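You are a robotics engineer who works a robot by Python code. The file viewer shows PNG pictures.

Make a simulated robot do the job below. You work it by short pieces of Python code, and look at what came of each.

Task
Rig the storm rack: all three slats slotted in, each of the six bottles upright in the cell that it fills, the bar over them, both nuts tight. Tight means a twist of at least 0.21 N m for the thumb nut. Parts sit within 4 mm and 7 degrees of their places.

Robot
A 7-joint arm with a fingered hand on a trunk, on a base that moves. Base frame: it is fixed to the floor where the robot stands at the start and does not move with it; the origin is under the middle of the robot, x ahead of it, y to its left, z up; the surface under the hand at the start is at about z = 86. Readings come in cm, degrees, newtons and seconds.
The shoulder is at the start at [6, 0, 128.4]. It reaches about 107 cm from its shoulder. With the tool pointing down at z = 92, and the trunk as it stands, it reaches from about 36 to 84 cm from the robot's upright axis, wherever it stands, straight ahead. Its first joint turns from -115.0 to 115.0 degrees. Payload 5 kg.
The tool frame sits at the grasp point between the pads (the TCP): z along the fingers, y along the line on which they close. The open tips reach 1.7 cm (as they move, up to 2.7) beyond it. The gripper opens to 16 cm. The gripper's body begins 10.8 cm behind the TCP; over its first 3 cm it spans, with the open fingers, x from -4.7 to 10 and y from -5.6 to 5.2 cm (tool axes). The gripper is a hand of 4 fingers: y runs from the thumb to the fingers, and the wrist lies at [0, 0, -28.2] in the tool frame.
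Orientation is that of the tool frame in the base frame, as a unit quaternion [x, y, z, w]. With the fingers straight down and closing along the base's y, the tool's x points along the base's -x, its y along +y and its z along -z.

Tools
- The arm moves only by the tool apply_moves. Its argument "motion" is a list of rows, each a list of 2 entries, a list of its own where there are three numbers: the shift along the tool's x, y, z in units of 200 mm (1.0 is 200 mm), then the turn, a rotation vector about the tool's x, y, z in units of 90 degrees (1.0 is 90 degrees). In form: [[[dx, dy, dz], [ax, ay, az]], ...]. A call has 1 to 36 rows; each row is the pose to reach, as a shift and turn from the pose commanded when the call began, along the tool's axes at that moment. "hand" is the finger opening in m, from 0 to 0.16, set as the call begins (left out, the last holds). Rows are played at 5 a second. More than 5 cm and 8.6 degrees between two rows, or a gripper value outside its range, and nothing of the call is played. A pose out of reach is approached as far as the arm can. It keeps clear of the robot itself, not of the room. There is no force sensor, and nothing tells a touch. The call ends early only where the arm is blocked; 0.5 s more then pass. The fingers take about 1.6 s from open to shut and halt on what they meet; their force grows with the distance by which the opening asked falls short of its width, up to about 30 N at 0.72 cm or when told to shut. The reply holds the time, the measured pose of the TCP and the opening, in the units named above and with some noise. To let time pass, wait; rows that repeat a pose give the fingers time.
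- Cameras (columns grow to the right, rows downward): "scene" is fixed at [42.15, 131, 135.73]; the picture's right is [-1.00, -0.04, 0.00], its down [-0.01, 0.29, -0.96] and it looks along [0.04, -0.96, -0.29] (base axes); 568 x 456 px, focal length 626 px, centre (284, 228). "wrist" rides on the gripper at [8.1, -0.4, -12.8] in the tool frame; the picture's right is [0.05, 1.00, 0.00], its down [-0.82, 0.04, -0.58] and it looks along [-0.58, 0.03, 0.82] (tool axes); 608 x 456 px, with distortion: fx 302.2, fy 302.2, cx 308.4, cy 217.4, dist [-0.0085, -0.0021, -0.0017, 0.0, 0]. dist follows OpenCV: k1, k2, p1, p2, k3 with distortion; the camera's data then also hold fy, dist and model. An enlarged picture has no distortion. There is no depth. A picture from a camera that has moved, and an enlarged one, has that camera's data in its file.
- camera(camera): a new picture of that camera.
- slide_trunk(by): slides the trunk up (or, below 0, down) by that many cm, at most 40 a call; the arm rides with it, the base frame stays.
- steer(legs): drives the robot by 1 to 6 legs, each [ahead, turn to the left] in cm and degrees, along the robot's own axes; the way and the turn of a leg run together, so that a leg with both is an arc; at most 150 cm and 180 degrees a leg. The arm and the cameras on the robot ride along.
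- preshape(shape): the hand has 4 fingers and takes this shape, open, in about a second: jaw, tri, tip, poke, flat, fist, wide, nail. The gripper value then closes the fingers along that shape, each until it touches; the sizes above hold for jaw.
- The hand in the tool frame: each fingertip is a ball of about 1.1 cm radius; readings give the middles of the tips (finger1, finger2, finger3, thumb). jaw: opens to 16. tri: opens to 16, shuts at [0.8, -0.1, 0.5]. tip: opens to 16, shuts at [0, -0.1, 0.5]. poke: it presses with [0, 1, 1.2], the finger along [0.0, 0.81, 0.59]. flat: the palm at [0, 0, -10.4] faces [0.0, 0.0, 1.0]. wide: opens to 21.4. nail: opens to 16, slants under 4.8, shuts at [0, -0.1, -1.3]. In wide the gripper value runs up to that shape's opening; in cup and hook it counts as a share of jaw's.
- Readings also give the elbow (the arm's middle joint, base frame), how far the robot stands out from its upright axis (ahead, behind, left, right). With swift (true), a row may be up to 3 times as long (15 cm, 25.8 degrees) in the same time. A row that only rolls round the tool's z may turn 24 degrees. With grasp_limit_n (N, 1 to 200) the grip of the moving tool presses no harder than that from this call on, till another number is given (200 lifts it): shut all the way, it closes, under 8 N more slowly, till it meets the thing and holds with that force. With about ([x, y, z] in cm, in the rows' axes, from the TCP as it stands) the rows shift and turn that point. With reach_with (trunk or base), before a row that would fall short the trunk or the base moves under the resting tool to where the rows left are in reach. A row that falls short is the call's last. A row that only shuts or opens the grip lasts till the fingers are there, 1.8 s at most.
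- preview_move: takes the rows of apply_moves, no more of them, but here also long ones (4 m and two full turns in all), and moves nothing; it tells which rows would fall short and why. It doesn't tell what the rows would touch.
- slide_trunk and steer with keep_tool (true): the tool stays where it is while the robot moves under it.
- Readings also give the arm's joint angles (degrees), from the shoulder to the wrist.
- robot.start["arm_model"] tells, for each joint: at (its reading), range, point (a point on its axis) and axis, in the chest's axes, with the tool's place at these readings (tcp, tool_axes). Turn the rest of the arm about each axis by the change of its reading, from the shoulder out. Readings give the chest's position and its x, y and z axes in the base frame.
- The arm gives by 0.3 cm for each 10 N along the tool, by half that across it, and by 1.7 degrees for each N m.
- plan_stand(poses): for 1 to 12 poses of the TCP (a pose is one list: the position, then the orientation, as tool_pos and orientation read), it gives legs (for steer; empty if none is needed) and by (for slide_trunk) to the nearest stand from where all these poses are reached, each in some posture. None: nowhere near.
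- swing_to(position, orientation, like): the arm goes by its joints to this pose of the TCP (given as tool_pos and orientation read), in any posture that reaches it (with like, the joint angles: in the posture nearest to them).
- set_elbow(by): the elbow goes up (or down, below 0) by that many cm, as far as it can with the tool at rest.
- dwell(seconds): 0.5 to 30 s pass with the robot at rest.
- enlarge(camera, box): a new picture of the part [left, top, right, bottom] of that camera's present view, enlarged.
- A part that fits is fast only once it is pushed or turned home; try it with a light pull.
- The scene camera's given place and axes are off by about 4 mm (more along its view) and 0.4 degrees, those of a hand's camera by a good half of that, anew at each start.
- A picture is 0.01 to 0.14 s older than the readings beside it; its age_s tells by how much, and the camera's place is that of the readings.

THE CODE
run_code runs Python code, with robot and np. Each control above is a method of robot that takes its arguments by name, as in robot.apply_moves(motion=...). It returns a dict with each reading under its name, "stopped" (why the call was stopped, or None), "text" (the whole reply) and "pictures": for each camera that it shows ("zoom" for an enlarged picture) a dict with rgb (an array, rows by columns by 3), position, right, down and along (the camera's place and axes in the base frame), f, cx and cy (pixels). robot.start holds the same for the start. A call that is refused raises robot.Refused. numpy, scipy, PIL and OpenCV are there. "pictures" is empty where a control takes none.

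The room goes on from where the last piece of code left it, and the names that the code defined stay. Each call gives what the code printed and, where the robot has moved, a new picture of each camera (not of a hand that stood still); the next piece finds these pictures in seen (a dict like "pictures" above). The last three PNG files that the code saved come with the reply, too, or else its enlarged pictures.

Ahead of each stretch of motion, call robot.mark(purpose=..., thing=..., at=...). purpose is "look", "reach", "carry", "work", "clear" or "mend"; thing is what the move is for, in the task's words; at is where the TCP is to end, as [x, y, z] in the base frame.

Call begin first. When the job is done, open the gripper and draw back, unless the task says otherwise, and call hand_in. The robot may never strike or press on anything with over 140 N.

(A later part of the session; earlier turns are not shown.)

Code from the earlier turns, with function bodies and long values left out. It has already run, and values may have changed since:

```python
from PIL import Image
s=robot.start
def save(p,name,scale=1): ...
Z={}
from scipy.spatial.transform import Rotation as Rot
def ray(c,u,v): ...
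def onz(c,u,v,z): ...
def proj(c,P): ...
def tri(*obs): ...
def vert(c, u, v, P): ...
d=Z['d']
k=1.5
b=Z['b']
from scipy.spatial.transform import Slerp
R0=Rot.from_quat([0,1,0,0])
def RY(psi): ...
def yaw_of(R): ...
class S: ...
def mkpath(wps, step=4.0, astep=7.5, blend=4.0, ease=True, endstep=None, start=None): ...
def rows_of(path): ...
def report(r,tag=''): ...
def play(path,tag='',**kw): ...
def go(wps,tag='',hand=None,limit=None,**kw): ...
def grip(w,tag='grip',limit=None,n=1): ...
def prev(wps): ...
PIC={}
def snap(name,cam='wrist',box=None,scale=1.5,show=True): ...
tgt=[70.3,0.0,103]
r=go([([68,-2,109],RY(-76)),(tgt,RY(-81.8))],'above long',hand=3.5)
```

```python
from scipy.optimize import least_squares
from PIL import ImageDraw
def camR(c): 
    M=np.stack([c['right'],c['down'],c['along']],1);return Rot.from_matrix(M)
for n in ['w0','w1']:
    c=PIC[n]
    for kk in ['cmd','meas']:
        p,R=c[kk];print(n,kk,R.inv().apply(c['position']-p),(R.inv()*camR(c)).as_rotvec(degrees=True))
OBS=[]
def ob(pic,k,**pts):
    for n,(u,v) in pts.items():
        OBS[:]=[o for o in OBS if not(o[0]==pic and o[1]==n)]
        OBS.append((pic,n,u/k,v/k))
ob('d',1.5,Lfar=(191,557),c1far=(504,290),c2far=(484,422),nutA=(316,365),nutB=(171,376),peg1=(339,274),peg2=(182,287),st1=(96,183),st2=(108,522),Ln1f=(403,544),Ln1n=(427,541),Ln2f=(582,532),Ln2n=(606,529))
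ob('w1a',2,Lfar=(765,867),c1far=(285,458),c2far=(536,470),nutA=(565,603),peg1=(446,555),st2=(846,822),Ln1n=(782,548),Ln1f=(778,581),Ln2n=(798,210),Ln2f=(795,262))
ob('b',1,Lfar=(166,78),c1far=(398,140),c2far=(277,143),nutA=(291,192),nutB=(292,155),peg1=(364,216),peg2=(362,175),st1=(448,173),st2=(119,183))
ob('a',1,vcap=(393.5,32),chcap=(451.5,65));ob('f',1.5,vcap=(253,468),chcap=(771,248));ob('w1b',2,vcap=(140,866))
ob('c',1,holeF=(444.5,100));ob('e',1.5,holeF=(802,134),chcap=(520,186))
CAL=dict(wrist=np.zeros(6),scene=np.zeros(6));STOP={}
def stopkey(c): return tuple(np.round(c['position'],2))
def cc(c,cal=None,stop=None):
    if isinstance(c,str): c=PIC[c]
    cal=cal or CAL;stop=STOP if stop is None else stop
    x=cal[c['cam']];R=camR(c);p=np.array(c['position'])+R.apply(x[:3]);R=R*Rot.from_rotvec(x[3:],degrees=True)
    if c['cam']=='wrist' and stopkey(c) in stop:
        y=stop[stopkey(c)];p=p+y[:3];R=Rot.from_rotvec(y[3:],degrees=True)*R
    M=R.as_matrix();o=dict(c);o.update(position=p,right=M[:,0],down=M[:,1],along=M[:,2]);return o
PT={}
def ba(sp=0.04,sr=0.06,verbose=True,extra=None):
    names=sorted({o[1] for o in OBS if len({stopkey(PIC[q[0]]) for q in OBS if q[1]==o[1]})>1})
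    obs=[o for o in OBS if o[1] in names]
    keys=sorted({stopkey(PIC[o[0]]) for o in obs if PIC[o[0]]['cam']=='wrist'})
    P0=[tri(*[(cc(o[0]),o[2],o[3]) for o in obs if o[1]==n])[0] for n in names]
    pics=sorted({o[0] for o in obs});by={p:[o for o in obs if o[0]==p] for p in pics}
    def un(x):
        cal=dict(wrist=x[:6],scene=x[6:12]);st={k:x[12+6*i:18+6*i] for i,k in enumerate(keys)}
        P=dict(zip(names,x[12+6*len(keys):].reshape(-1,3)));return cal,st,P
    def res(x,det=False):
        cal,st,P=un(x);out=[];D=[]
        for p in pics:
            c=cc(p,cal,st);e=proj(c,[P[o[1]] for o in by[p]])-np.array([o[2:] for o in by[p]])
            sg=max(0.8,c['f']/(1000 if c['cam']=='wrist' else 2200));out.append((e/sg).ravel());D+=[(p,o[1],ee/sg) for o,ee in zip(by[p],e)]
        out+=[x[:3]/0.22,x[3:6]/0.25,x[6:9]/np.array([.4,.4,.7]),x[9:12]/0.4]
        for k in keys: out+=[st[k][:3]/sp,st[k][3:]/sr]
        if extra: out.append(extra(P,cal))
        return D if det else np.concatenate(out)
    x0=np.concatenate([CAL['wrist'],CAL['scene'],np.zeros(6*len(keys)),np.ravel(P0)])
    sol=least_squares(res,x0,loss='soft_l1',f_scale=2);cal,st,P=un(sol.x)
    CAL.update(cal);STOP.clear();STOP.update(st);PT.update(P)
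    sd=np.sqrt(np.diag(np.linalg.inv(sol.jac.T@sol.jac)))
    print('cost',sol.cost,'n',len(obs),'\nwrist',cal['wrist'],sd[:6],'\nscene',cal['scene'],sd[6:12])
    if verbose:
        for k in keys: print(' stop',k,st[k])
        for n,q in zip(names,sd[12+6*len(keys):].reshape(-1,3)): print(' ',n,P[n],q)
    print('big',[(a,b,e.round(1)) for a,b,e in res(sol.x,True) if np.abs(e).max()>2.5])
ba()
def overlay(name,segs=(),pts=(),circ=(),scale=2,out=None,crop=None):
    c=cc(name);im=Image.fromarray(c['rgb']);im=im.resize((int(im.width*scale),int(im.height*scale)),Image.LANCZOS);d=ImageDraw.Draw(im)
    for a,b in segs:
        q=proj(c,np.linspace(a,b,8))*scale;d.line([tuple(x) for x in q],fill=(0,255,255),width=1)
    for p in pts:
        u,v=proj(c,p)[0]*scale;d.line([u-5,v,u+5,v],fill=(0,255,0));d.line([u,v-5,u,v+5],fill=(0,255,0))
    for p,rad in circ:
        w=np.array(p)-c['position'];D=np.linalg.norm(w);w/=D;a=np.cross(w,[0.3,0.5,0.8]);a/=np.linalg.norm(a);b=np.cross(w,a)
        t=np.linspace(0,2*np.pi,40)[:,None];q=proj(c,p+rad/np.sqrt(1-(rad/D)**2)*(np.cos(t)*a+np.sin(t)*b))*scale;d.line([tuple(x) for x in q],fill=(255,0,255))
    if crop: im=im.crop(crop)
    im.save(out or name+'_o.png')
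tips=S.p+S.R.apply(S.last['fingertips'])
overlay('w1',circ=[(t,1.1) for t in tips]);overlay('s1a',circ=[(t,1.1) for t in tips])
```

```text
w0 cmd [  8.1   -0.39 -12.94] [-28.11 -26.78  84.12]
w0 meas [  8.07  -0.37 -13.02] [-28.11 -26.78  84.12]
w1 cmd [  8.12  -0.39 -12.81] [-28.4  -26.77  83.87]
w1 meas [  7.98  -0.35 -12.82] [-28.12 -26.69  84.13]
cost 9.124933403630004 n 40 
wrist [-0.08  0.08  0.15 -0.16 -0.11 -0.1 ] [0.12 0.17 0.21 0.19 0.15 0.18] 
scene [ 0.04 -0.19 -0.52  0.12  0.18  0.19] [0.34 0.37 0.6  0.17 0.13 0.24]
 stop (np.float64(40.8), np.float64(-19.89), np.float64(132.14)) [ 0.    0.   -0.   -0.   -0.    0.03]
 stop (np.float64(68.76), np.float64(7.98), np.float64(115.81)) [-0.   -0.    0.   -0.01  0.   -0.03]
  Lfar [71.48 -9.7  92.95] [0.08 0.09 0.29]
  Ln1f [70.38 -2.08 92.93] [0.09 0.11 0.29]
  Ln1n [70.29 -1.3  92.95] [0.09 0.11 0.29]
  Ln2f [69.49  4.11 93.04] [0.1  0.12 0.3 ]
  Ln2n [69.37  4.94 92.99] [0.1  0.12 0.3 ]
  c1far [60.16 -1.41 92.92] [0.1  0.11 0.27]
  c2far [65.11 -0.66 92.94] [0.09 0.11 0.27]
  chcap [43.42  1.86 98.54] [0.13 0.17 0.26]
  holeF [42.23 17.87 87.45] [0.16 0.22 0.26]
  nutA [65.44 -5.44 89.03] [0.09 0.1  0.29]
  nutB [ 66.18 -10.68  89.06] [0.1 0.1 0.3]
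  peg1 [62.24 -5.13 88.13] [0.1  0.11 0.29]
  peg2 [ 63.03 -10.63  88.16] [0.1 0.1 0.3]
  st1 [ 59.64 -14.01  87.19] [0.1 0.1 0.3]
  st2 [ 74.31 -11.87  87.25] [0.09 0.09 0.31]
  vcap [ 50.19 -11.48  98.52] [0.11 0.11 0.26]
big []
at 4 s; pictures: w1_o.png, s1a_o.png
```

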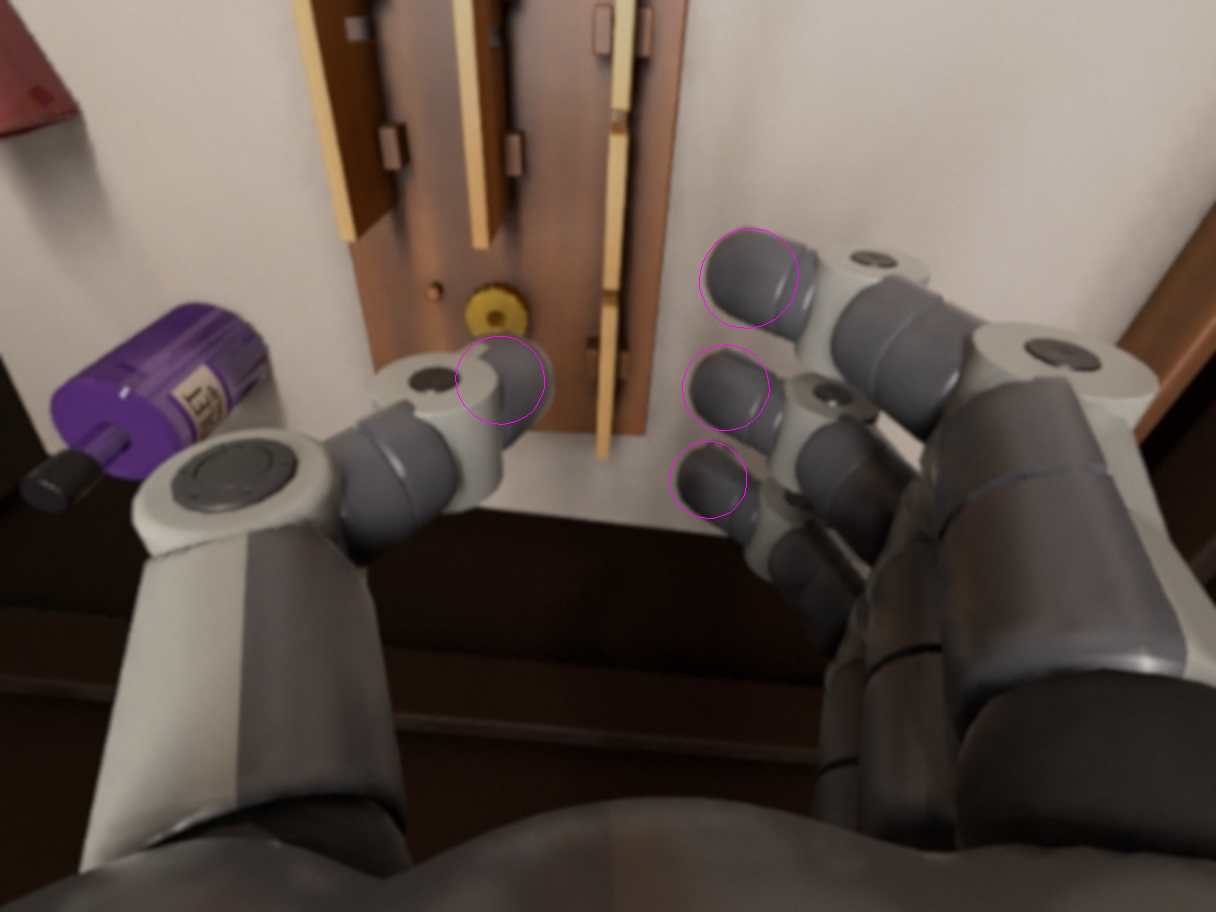

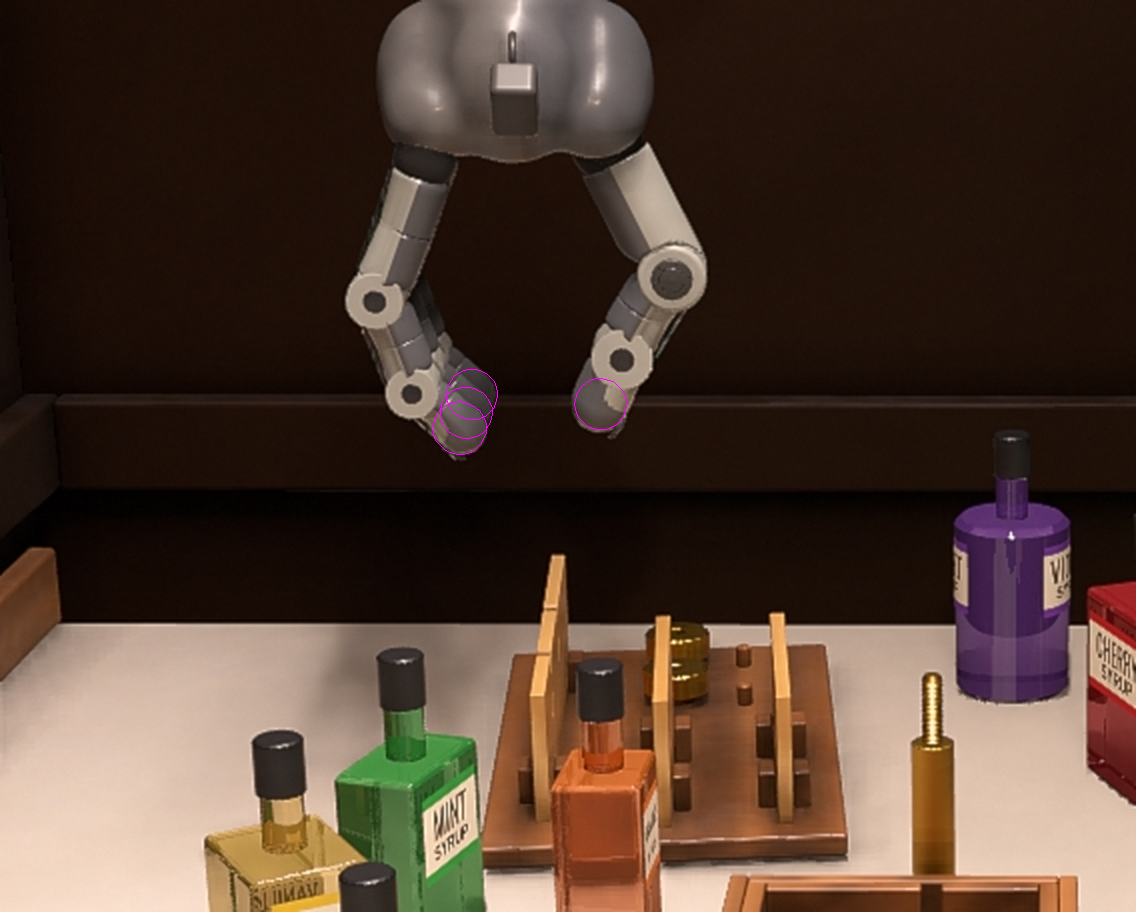

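```python
from scipy.ndimage import map_coordinates, gaussian_filter
MR=R0.inv()*camR(PIC['w0']);MT=np.array([8.09,-0.38,-12.85])
def toolpose(c):
    if isinstance(c,str): c=PIC[c]
    R=camR(c)*MR.inv();return np.array(c['position'])-R.apply(MT),R
print(toolpose('w0')[0],toolpose('w1')[0],(toolpose('w1')[1]*S.R.inv()).as_rotvec(degrees=True))
def ballfit(name,p,rad,a0,a1,span=0.18):
    c=cc(name);g=gaussian_filter(c['rgb'].astype(float).mean(2),0.7)
    w=np.array(p)-c['position'];D=np.linalg.norm(w);w/=D;a=c['right']-w*(w@c['right']);a/=np.linalg.norm(a);b=np.cross(w,a);E=[]
    for t in np.radians(np.linspace(a0,a1,25)):
        rr=np.linspace(rad-span,rad+span,61)[:,None];q=proj(c,p+rr*(np.cos(t)*a+np.sin(t)*b))
        v=map_coordinates(g,[q[:,1]-.5,q[:,0]-.5],order=1,mode='nearest');dv=np.gradient(gaussian_filter(v,2));j=np.argmax(dv);E.append((t,rr[j,0],dv[j]))
    E=np.array(E);A=np.stack([np.cos(E[:,0]),np.sin(E[:,0]),np.ones(len(E))],1)
    x=least_squares(lambda x:A@x-E[:,1],[0,0,rad],loss='soft_l1',f_scale=0.01).x
    return x,np.std(A@x-E[:,1]),proj(c,p+x[0]*a+x[1]*b)[0]
tp,tR=toolpose('w1')
T=np.array([[3,2.77,.6],[0,2.77,.6],[-3,2.77,.6],[0,-2.97,.41]])
for t,(a0,a1) in zip(T,[(110,270),(110,270),(110,270),(-60,50)]):
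    print(ballfit('w1',tp+tR.apply(t),1.1,a0,a1))
b=cc('b')
for u,v in [(149.5,360),(278.5,365),(407,361)]: print(onz(b,u,v,87.2))
s1=cc('s1a');print(onz(s1,537/2,697/2,92.95),onz(s1,663/2,668/2,92.95),onz(s1,783/2,665/2,92.95))
for u,v in [(144,227),(277,233),(404,228)]: print(onz(b,u,v,92.95))
```

```text
[ 48.89 -19.51 119.29] [ 70.36  -0.01 102.99] [-0.18 -0.15  0.25]
(array([ 0.05, -0.05,  1.03]), np.float64(0.00652961477691926), array([375.55, 137.36]))
(array([0.05, 0.  , 1.03]), np.float64(0.009719696851345124), array([364.96, 194.75]))
(array([0.08, 0.06, 1.07]), np.float64(0.01785621353150456), array([357.17, 240.5 ]))
(array([-0.01, -0.01,  1.18]), np.float64(0.0526802898731689), array([251.45, 191.45]))
[68.72  9.44 87.2 ]
[63.58  9.8  87.2 ]
[58.61  9.22 87.2 ]
[68.49 10.22 92.95] [63.94  6.44 92.95] [58.97  5.89 92.95]
[68.52 10.07 92.95]
[63.28 10.59 92.95]
[58.48  9.87 92.95]
at 4 s; pictures: none, as the robot has not moved
```

```python
Rg=RY(-82.05)
pg=np.array([70.1,0.0,92.15])
robot.mark(purpose='reach',thing='long slat',at=list(pg))
r=go([(pg,Rg)],'at long',step=3.5)
snap('w2',show=False)
print(toolpose('w2')[0])
r=grip(0,limit=20)
snap('w3',show=False);print(toolpose('w3')[0])
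snap('s3a','scene',box=[135,185,245,305],scale=2)
```

```text
at long t 5.5 stop None pos [70.15, -0.1, 91.93] err [ 0.05 -0.1  -0.22] rot err [-0.09  0.08 -0.08] yaw -82.1 w 3.51 
   J [-5.4, 57.5, -8.2, 80.3, -3.2, 50.1, -27.4] tips [[2.96, 2.8, 0.56], [0.01, 2.76, 0.64], [-3.05, 2.74, 0.6], [0.06, -2.97, 0.41]]
[70.25 -0.05 91.99]
grip t 7.6 stop None pos [70.15, -0.08, 91.91] err [ 0.05 -0.08 -0.24] rot err [ 0.    0.   -0.08] yaw -82.1 w 0.49 
   J [-5.4, 57.4, -8.2, 80.5, -3.1, 49.8, -27.4] tips [[3.05, 0.9, 0.56], [0.0, 0.95, 0.62], [-3.0, 0.91, 0.66], [-0.02, -1.48, 0.21]]
[70.15  0.06 91.96]
at 8 s; pictures: scene, wrist, s3a.png
```

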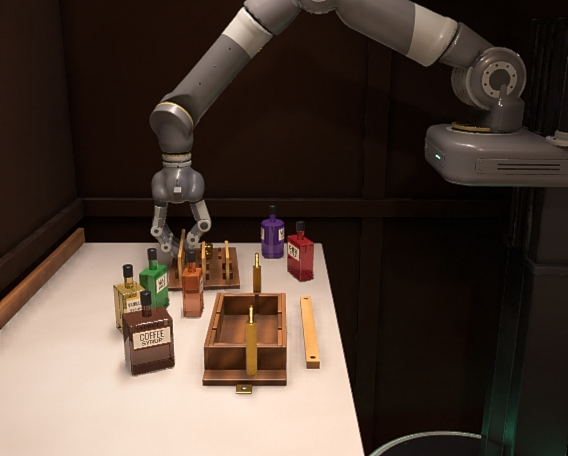

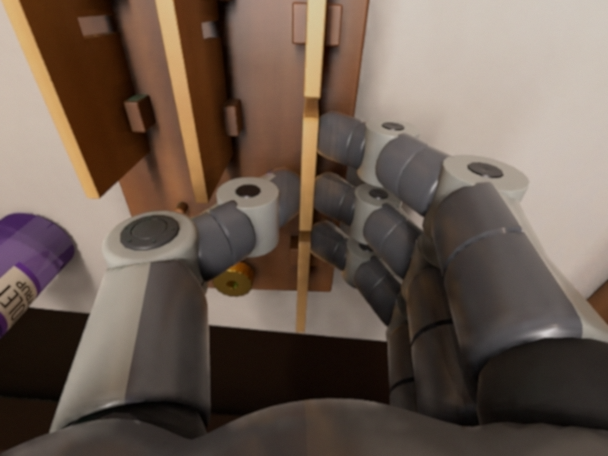

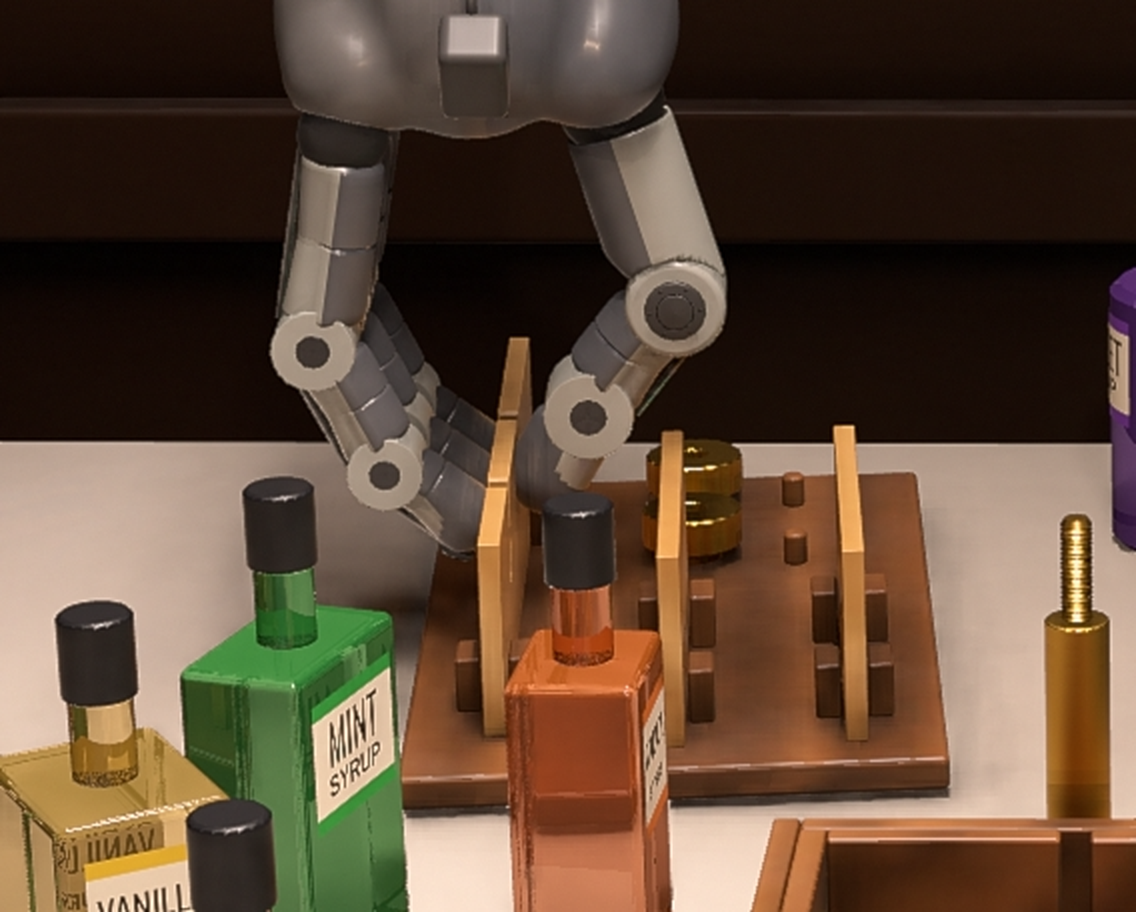

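```python
c=cc('c');i=cc('i');k=1.5
b=cc('b');P=onz(b,472,376,87.2);print('stand corner',P,vert(b,472,401,P))
for zt in (86.1,86.3):
    P=onz(c,377,405,zt);zb=vert(c,377,386,P)[2];P=onz(c,376,351,zb);zw=vert(c,376,267,P)[2]
    print(zt,zb,zw)
    for n,(u,v) in dict(farL=(145,111),farR=(728,111),nearL=(32,572),nearR=(738,572),g=(484,135)).items(): print(n,onz(i,u/k,v/k,zw))
    P=onz(c,255,367,zb);print('post near',P,vert(c,254,184,P),vert(c,253,126,P))
snap('w3a',box=[60,0,400,340],scale=2)
```

```text
stand corner [55.9 10.7 87.2] [55.92 10.7  86.16]
86.1 87.02002624186483 91.12622462663799
farL [58.65 24.37 91.13]
farR [45.98 23.96 91.13]
nearL [57.69 45.66 91.13]
nearR [45.05 45.24 91.13]
g [51.18 25.46 91.13]
post near [50.34 46.5  87.02] [50.24 46.49 95.74] [50.23 46.49 98.41]
86.3 87.21634303759015 91.30610279620757
farL [58.58 24.8  91.31]
farR [45.97 24.39 91.31]
nearL [57.62 46.   91.31]
nearR [45.03 45.58 91.31]
g [51.14 25.88 91.31]
post near [50.31 46.84 87.22] [50.2  46.83 95.9 ] [50.2  46.83 98.56]
at 8 s; pictures: w3a.png
```

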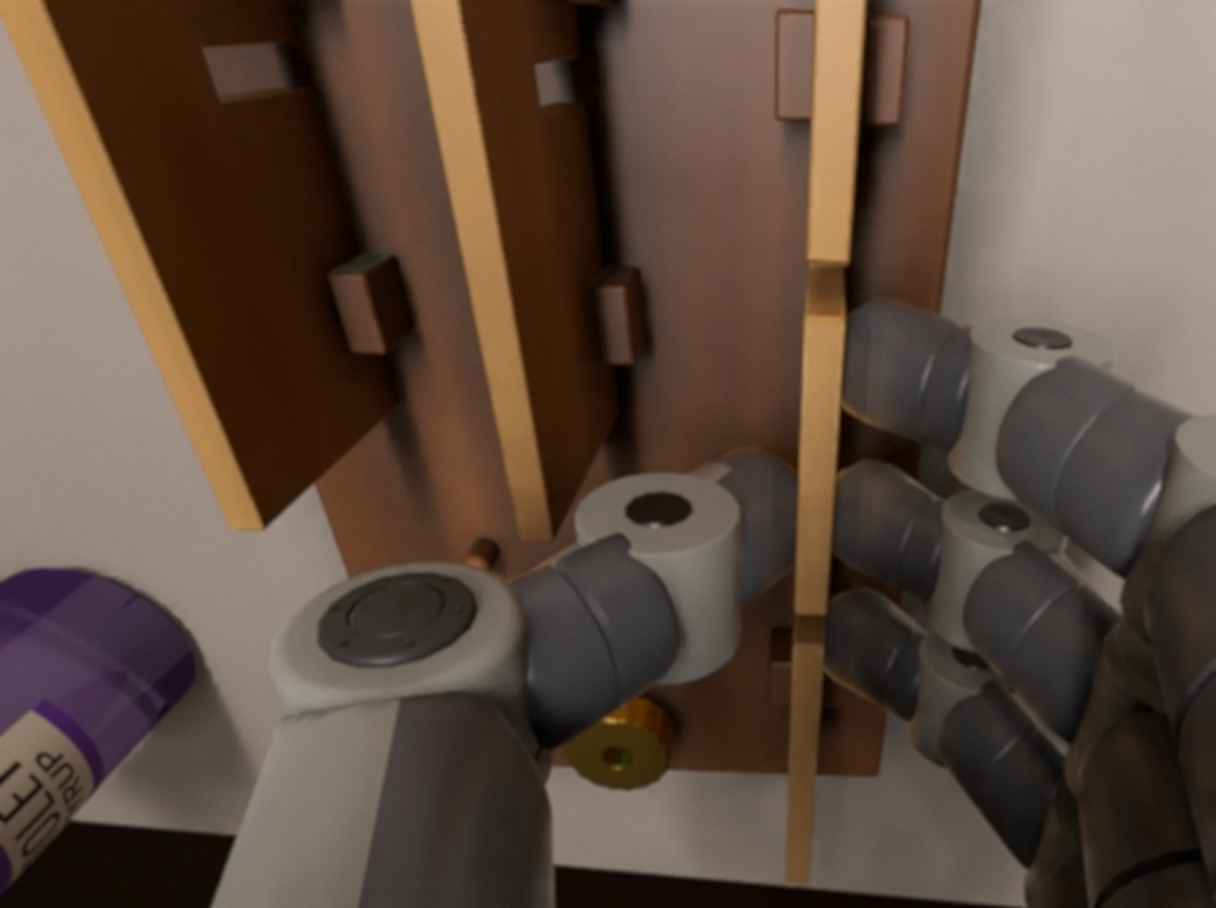

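```python
ob('w3a',2,c1far=(246,529),c2far=(537,539),nutB=(617,758),st2=(878,774))
robot.mark(purpose='carry',thing='long slat',at=[50.9,35.4,92.1])
r=go([([70.1,0,106],Rg),([50.8,37.3,105],RY(-87.5))],'over rack',blend=6)
snap('w4',show=False);print(toolpose('w4')[0])
snap('w4a',box=[140,0,440,240],scale=2)
snap('s4a','scene',box=[190,170,330,400],scale=2)
```

```text
over rack t 11.2 stop None pos [50.78, 37.28, 104.72] err [-0.02 -0.02 -0.28] rot err [ 0.08 -0.08  0.25] yaw -87.2 w 0.42 
   J [-47.7, 38.3, -10.7, 95.4, -5.4, 54.9, 15.7] tips [[2.95, 0.88, 0.54], [0.0, 0.95, 0.62], [-3.0, 0.91, 0.66], [-0.02, -1.48, 0.21]]
[ 50.83  37.32 104.75]
at 11 s; pictures: scene, wrist, w4a.png, s4a.png
```

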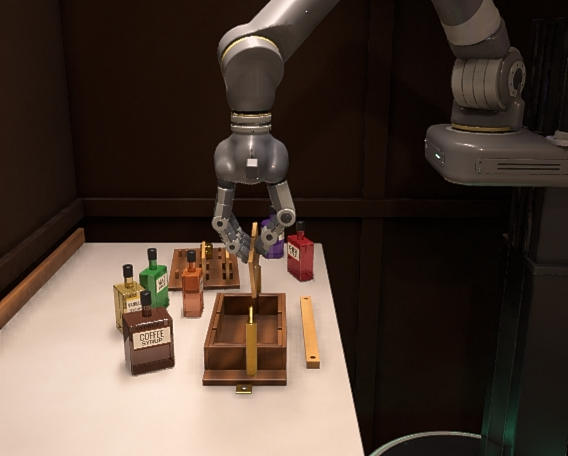

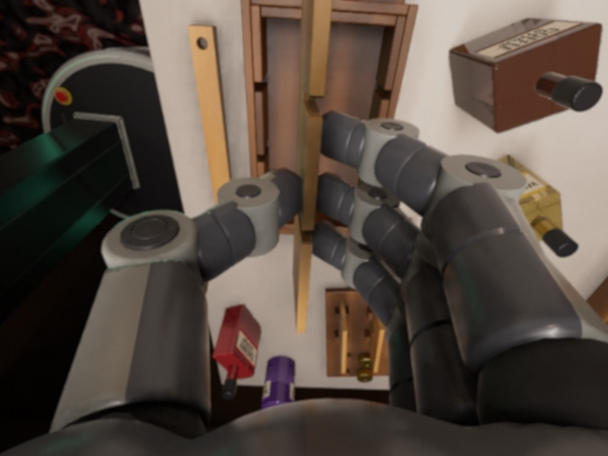

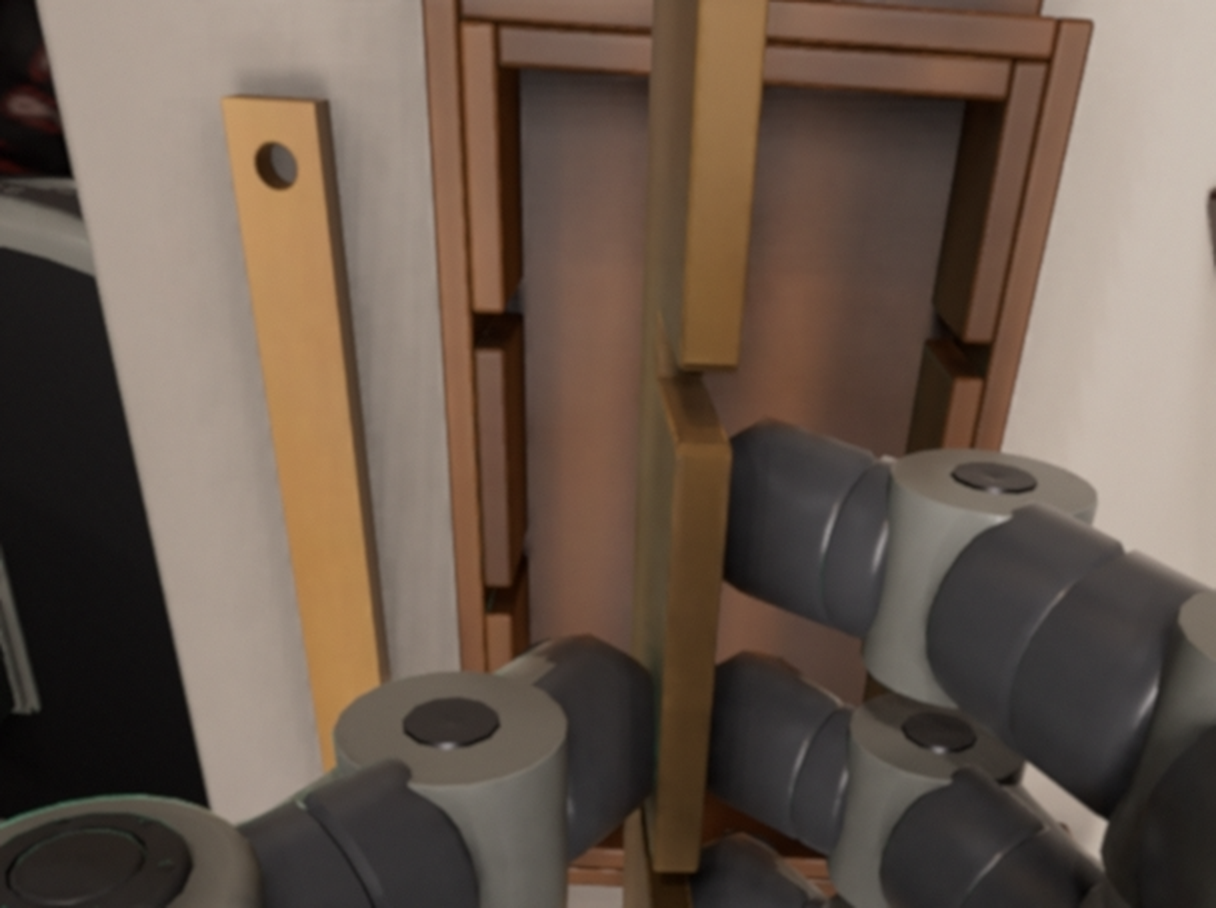

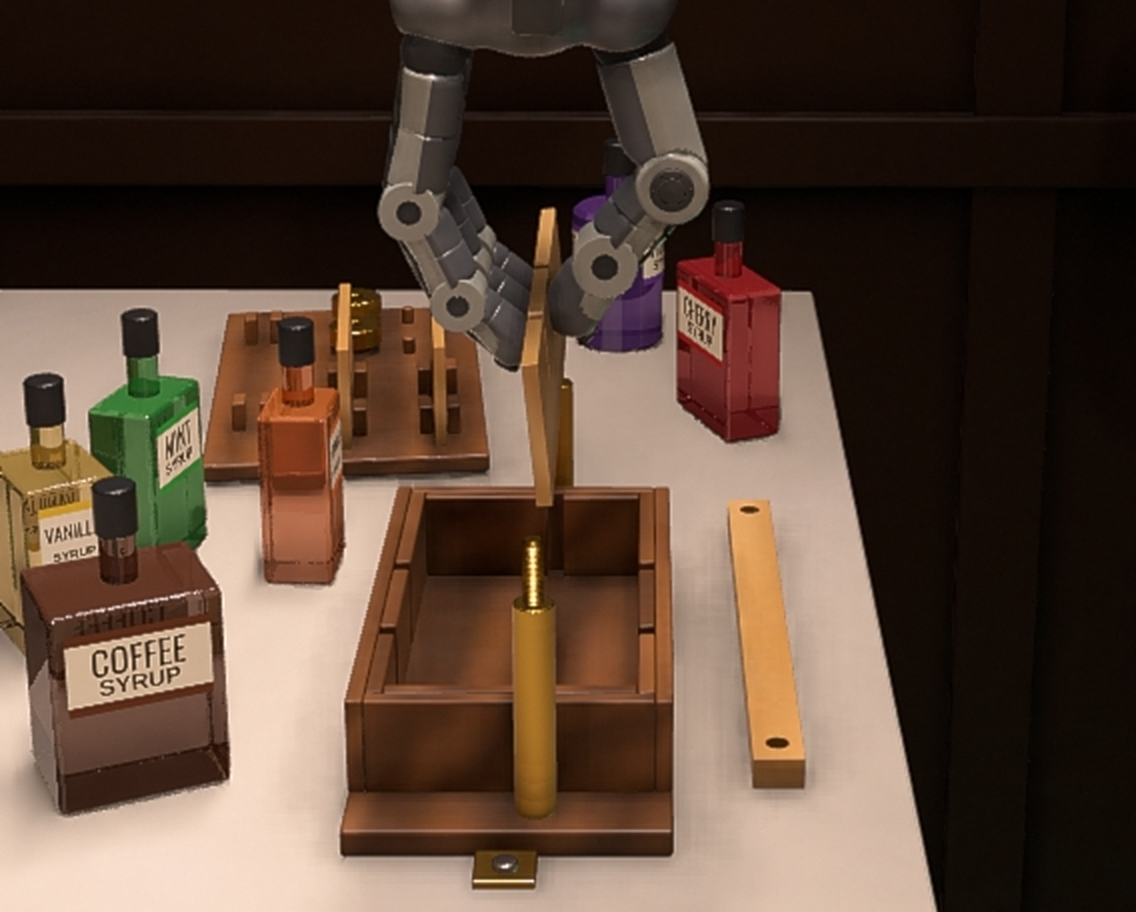

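```python
snap('s4b','scene',box=[205,215,305,310],scale=2)
snap('w4b',box=[190,200,420,420],scale=2)
snap('w4c',box=[400,0,608,270],scale=2)
```

```text
at 11 s; pictures: s4b.png, w4b.png, w4c.png
```

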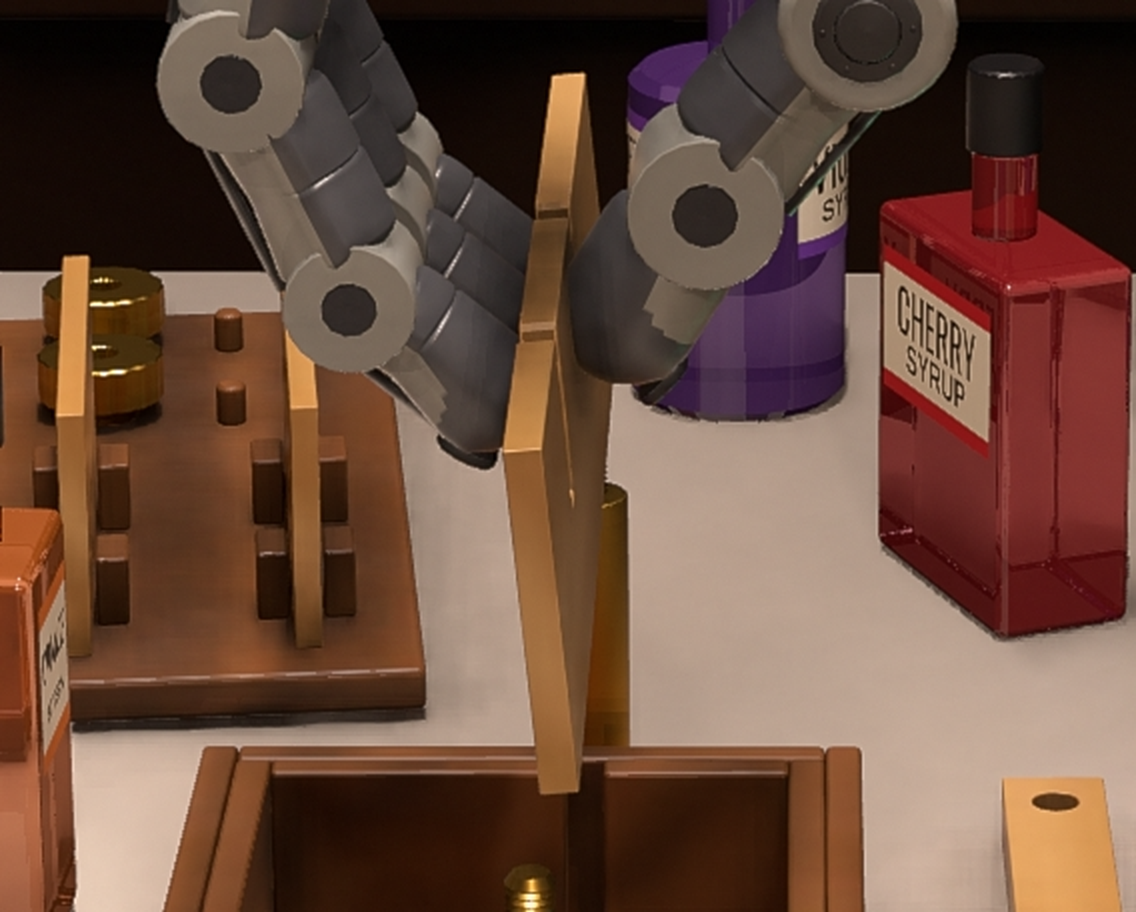

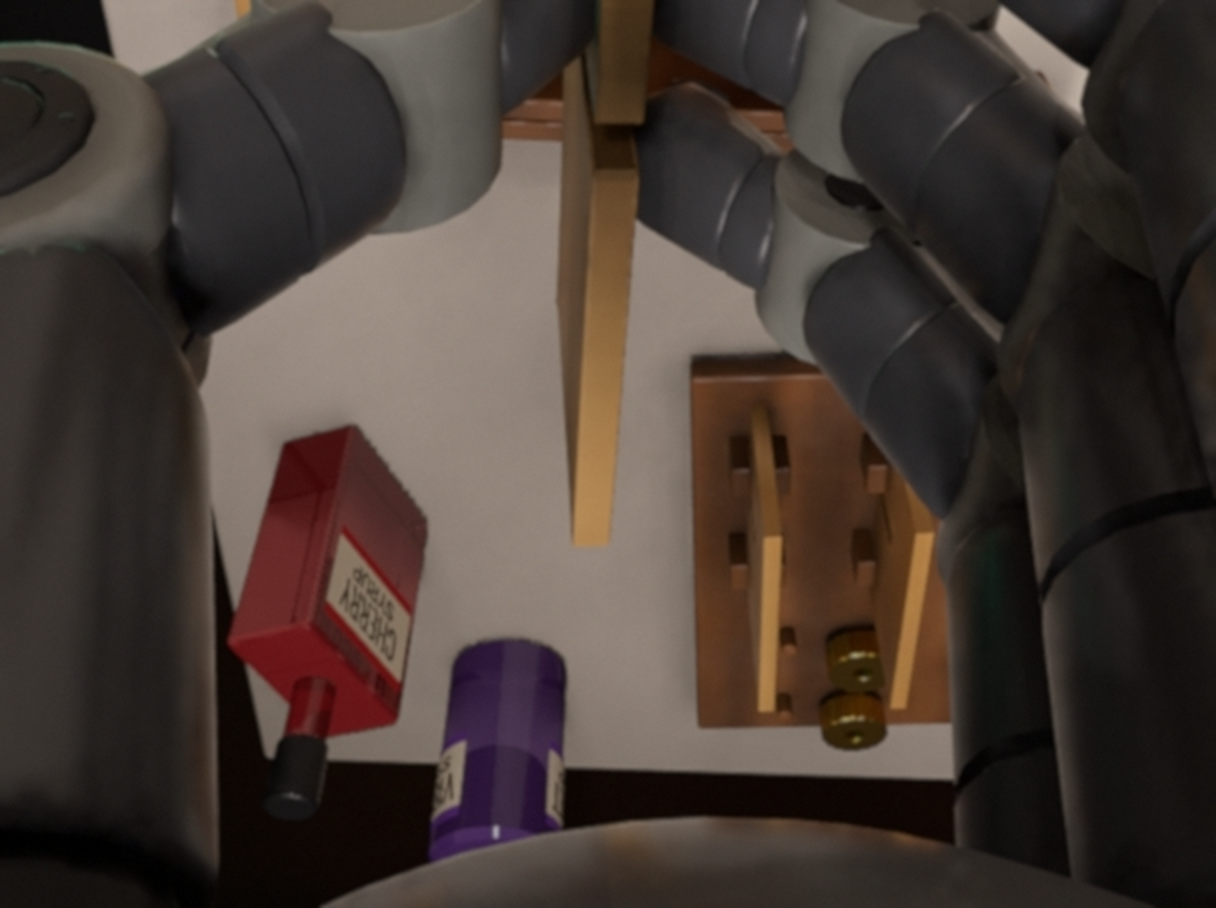

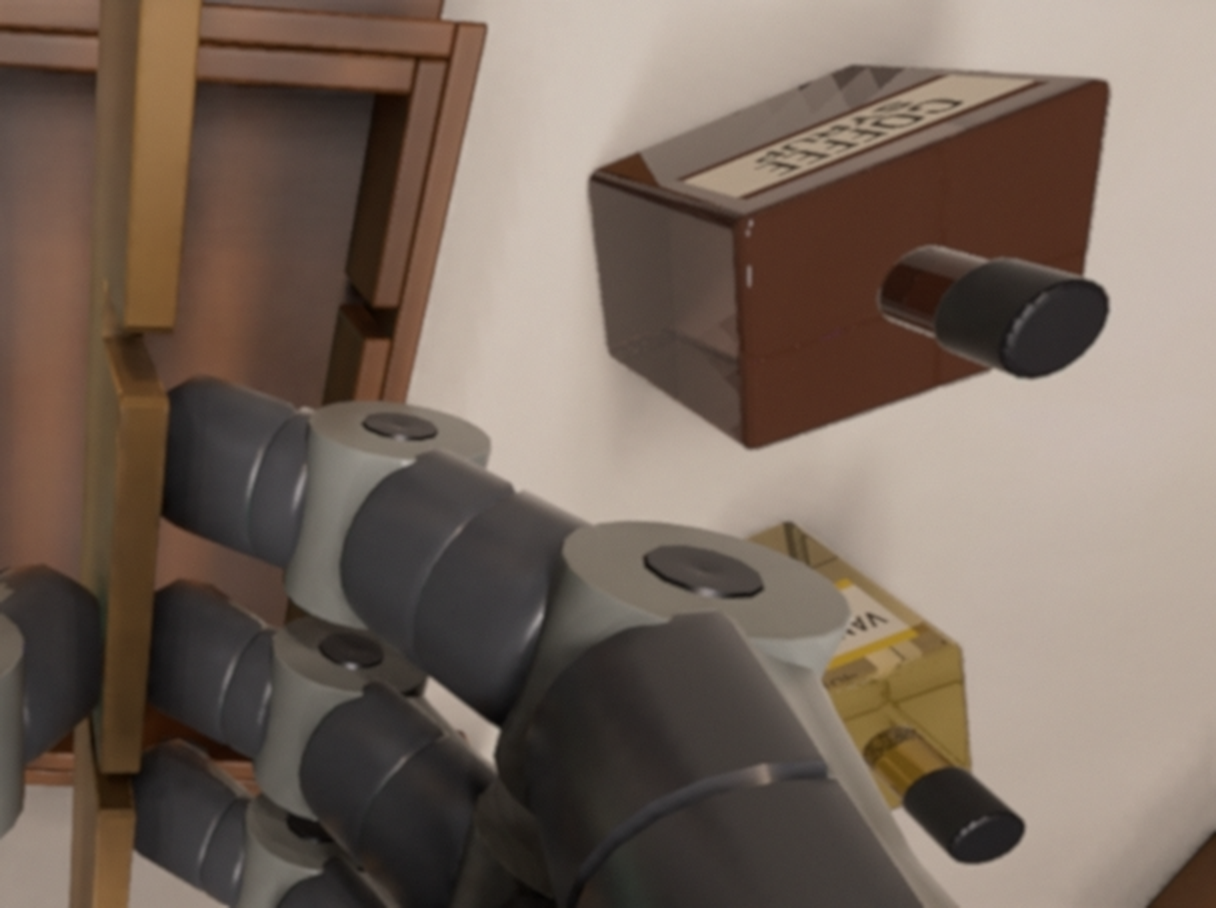

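```python
ob('w4a',2,nearL=(1092,21),inNR=(497,66),inNL=(1006,100),gr2b=(503,312),gr2a=(505,347),gr1b=(511,586),gr1a=(511,612),gl2b=(965,342),gl2a=(952,377),holeN=(276,165),H1n=(676,872),H2n=(710,367),H2f=(702,444))
ob('i',1.5,farL=(145,111),farR=(728,111),nearL=(32,572),nearR=(738,572),inNL=(115,537),inNR=(661,537),gl1a=(171,273),gl1b=(168,288),gl2a=(140,409),gl2b=(137,427),gr1a=(664,273),gr1b=(664,288),gr2a=(664,410),gr2b=(664,427),gFl=(467,134),gFr=(501,134))
ob('c',1,holeN=(469,306))
ob('w4b',2,chcap=(291,803),c1near=(772,537),c1far=(767,711),c2near=(925,533),c2far=(898,708),st3=(692,377),st1=(699,726),nutA=(855,672),nutB=(853,735),Hfar=(591,546),H1n=(619,124),H1f=(614,169))
ob('w4c',2,cocap=(1056,327),vacap=(987,839),nearL=(487,24));ob('g',1.5,cocap=(355,254),vacap=(269,125),micap=(387,45),orcap=(579,55))
ob('s4b',2,c1near=(303,407),c2near=(70,415),c2far=(76,257),st3=(425,672),holeF=(1055,801),chcap=(1005,63),Hfar=(568,74),H1f=(553,209),H1n=(551,221),H2f=(537,329),H2n=(536,341))
ba(sp=0.07,sr=0.08)
```

```text
cost 25.09143806187205 n 95 
wrist [-0.19  0.16  0.26 -0.06  0.03 -0.12] [0.1  0.16 0.21 0.13 0.12 0.14] 
scene [-0.13 -0.29 -0.5   0.07  0.26  0.14] [0.24 0.29 0.46 0.12 0.1  0.15]
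 stop (np.float64(40.8), np.float64(-19.89), np.float64(132.14)) [ 0.02  0.01 -0.05 -0.01  0.03  0.01]
 stop (np.float64(50.04), np.float64(45.35), np.float64(117.62)) [-0.02  0.03  0.01 -0.   -0.03  0.06]
 stop (np.float64(68.61), np.float64(8.04), np.float64(104.79)) [-0.   -0.07  0.04 -0.04  0.   -0.01]
 stop (np.float64(68.76), np.float64(7.98), np.float64(115.81)) [ 0.    0.02 -0.01  0.01  0.02 -0.04]
  H1f [ 50.78  35.17 105.54] [0.11 0.15 0.25]
  H1n [ 50.77  35.89 105.56] [0.11 0.15 0.25]
  H2f [ 50.49  41.51 105.56] [0.11 0.14 0.25]
  H2n [ 50.47  42.3  105.63] [0.11 0.14 0.24]
  Hfar [ 51.16  27.34 105.61] [0.1  0.23 0.26]
  Lfar [71.45 -9.73 92.9 ] [0.09 0.09 0.28]
  Ln1f [70.34 -2.14 92.9 ] [0.09 0.1  0.28]
  Ln1n [70.24 -1.35 92.92] [0.09 0.1  0.28]
  Ln2f [69.44  4.05 93.01] [0.09 0.1  0.29]
  Ln2n [69.31  4.88 92.97] [0.09 0.1  0.29]
  c1far [60.15 -1.47 92.92] [0.09 0.1  0.26]
  c1near [58.55  9.26 92.75] [0.11 0.29 0.3 ]
  c2far [65.09 -0.72 92.91] [0.08 0.1  0.27]
  c2near [63.51 10.1  92.82] [0.12 0.27 0.3 ]
  chcap [43.46  1.82 98.47] [0.1  0.14 0.26]
  cocap [67.02 42.32 98.66] [0.14 0.13 0.25]
  gl2a [56.61 39.25 91.25] [0.12 0.14 0.27]
  gl2b [56.66 40.   91.27] [0.12 0.14 0.27]
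  gr1a [46.98 32.63 91.23] [0.12 0.15 0.27]
  gr1b [46.96 33.31 91.22] [0.12 0.15 0.27]
  gr2a [46.72 38.89 91.23] [0.12 0.14 0.27]
  gr2b [46.68 39.59 91.23] [0.12 0.14 0.27]
  holeF [42.23 17.81 87.44] [0.12 0.19 0.26]
  holeN [41.02 41.44 87.44] [0.14 0.15 0.27]
  inNL [56.4  44.44 91.24] [0.12 0.14 0.26]
  inNR [46.51 44.   91.19] [0.13 0.14 0.26]
  nearL [57.68 45.84 91.24] [0.13 0.14 0.26]
  nutA [65.4  -5.49 88.96] [0.09 0.1  0.28]
  nutB [ 66.16 -10.69  88.98] [0.09 0.1  0.28]
  peg1 [62.22 -5.17 88.1 ] [0.09 0.1  0.28]
  peg2 [ 63.01 -10.65  88.13] [0.1  0.1  0.29]
  st1 [ 59.61 -14.04  87.17] [0.1  0.11 0.29]
  st2 [ 74.28 -11.88  87.2 ] [0.09 0.1  0.29]
  st3 [55.94 10.41 87.11] [0.11 0.25 0.3 ]
  vacap [73.02 30.7  98.68] [0.14 0.14 0.26]
  vcap [ 50.22 -11.53  98.47] [0.1  0.1  0.26]
big [('w4b', 'nutA', array([4.5, 0.7]))]
at 11 s; pictures: none, as the robot has not moved
```

```python
def onplane(c,u,v,p,n):
    o,d=ray(c,u,v);return o+d*((p-o)@n)/(d@n)
zw=np.mean([PT[n][2] for n in ['gl2a','gl2b','gr1a','gr1b','gr2a','gr2b','inNL','inNR','nearL']]);print('zw',zw)
i=cc('i');k=1.5
Q={n:onz(i,o[2],o[3],zw) for o in OBS for n in [o[1]] if o[0]=='i'}
Q['inFL']=onz(i,207/k,134/k,zw);Q['inFR']=onz(i,664/k,134/k,zw)
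def ang(a,b): return np.degrees(np.arctan2(-(b-a)[0],(b-a)[1]))
print(ang(Q['farL'],Q['nearL']),ang(Q['farR'],Q['nearR']),ang(Q['inFR'],Q['inNR']),ang(Q['inFL'],Q['inNL']))
TH=2.5;RK=Rot.from_euler('z',TH,degrees=True);O=PT['inNR'].copy();O[2]=0
def rk(p): return RK.inv().apply(np.array(p)-O)
def kr(p): return O+RK.apply(p)
for n in Q: print(n,rk(Q[n]),rk(PT[n]) if n in PT else '')
for n in ['Hfar','H1f','H1n','H2f','H2n']: print(n,rk(PT[n]))
s4=cc('s4b');ev=RK.apply([0,1,0])
top=onz(s4,522/2,450/2,105.6);print('near top by z',rk(top))
for vv in (2.8,3.2):
    a=onplane(s4,522/2,450/2,kr([0,vv,0]),ev);b_=onplane(s4,559/2,793/2,kr([0,vv,0]),ev);print(rk(a),rk(b_),np.degrees(np.arctan2((rk(b_)-rk(a))[0],(a-b_)[2])),np.linalg.norm(a-b_))
    print('thick',np.linalg.norm(onplane(s4,503/2,450/2,kr([0,vv,0]),ev)-onplane(s4,541/2,450/2,kr([0,vv,0]),ev)))
print(toolpose('w4')[0],rk(toolpose('w4')[0]),(toolpose('w4')[1]*S.R.inv()).as_rotvec(degrees=True))
```

```text
zw 91.23366218746129
2.5200294652468327 2.4637485679079596 2.471582510292823 2.203234097095707
farL [ 11.25 -19.89  91.23] 
farR [ -1.39 -19.77  91.23] 
nearL [11.25  1.33 91.23] [11.24  1.35 91.24]
nearR [-1.37  1.44 91.23] 
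inNL [ 9.9  -0.   91.23] [ 9.9   0.01 91.24]
inNR [ 0.01  0.09 91.23] [ 0.    0.   91.19]
gl1a [  9.92 -11.47  91.23] 
gl1b [  9.92 -10.74  91.23] 
gl2a [ 9.95 -5.25 91.23] [ 9.89 -5.18 91.25]
gl2b [ 9.93 -4.48 91.23] [ 9.97 -4.43 91.27]
gr1a [ -0.02 -11.37  91.23] [ -0.03 -11.38  91.23]
gr1b [ -0.02 -10.65  91.23] [ -0.02 -10.69  91.22]
gr2a [-0.03 -5.12 91.23] [-0.01 -5.12 91.23]
gr2b [-0.04 -4.39 91.23] [-0.03 -4.41 91.23]
gFl [  4.22 -18.56  91.23] 
gFr [  3.49 -18.55  91.23] 
inFL [  9.8  -18.61  91.23] 
inFR [ -0.   -18.52  91.23] 
Hfar [  3.92 -16.85 105.61]
H1f [  3.87  -9.01 105.54]
H1n [  3.9   -8.28 105.56]
H2f [  3.86  -2.66 105.56]
H2n [  3.88  -1.87 105.63]
near top by z [  3.86   3.06 105.6 ]
[  3.87   2.8  105.51] [ 3.4   2.8  99.96] -4.847923204840154 5.565096867876828
thick 0.5679705668930806
[  3.85   3.2  105.65] [  3.38   3.2  100.13] -4.847923204840148 5.538816182939274
thick 0.5652883753918951
[ 50.83  37.32 104.75] [  4.02  -6.86 104.75] [ 0.16 -0.13  0.21]
at 11 s; pictures: none, as the robot has not moved
```

```python
def delta(pivot,newpivot,rotvec_rack):
    D=Rot.from_rotvec(RK.apply(rotvec_rack),degrees=True)
    return kr(newpivot)+D.apply(S.p-kr(pivot)),D*S.R
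p1,R1=delta([3.87,-2.24,105.7],[3.86,-4.79,104.6],[0,-4.85,0])
p2=p1+[0,0,-7.0]
r=go([(p1,R1),(p2,R1)],'above grooves',step=3,blend=1.2)
snap('w5',show=False);print(rk(toolpose('w5')[0]),rk(S.p))
snap('w5a',box=[160,0,460,240],scale=2)
snap('s5a','scene',box=[205,262,305,357],scale=2)
```

```text
above grooves t 12.6 stop None pos [50.97, 34.87, 96.67] err [ 0.01  0.12 -0.24] rot err [0.13 0.07 0.18] yaw -87.3 w 0.39 
   J [-47.3, 43.1, -10.6, 102.3, -0.9, 36.5, 20.7] tips [[2.95, 0.88, 0.54], [0.0, 0.95, 0.62], [-3.0, 0.91, 0.66], [-0.02, -1.48, 0.21]]
[ 4.21 -9.38 96.85] [ 4.04 -9.43 96.91]
at 13 s; pictures: scene, wrist, w5a.png, s5a.png
```

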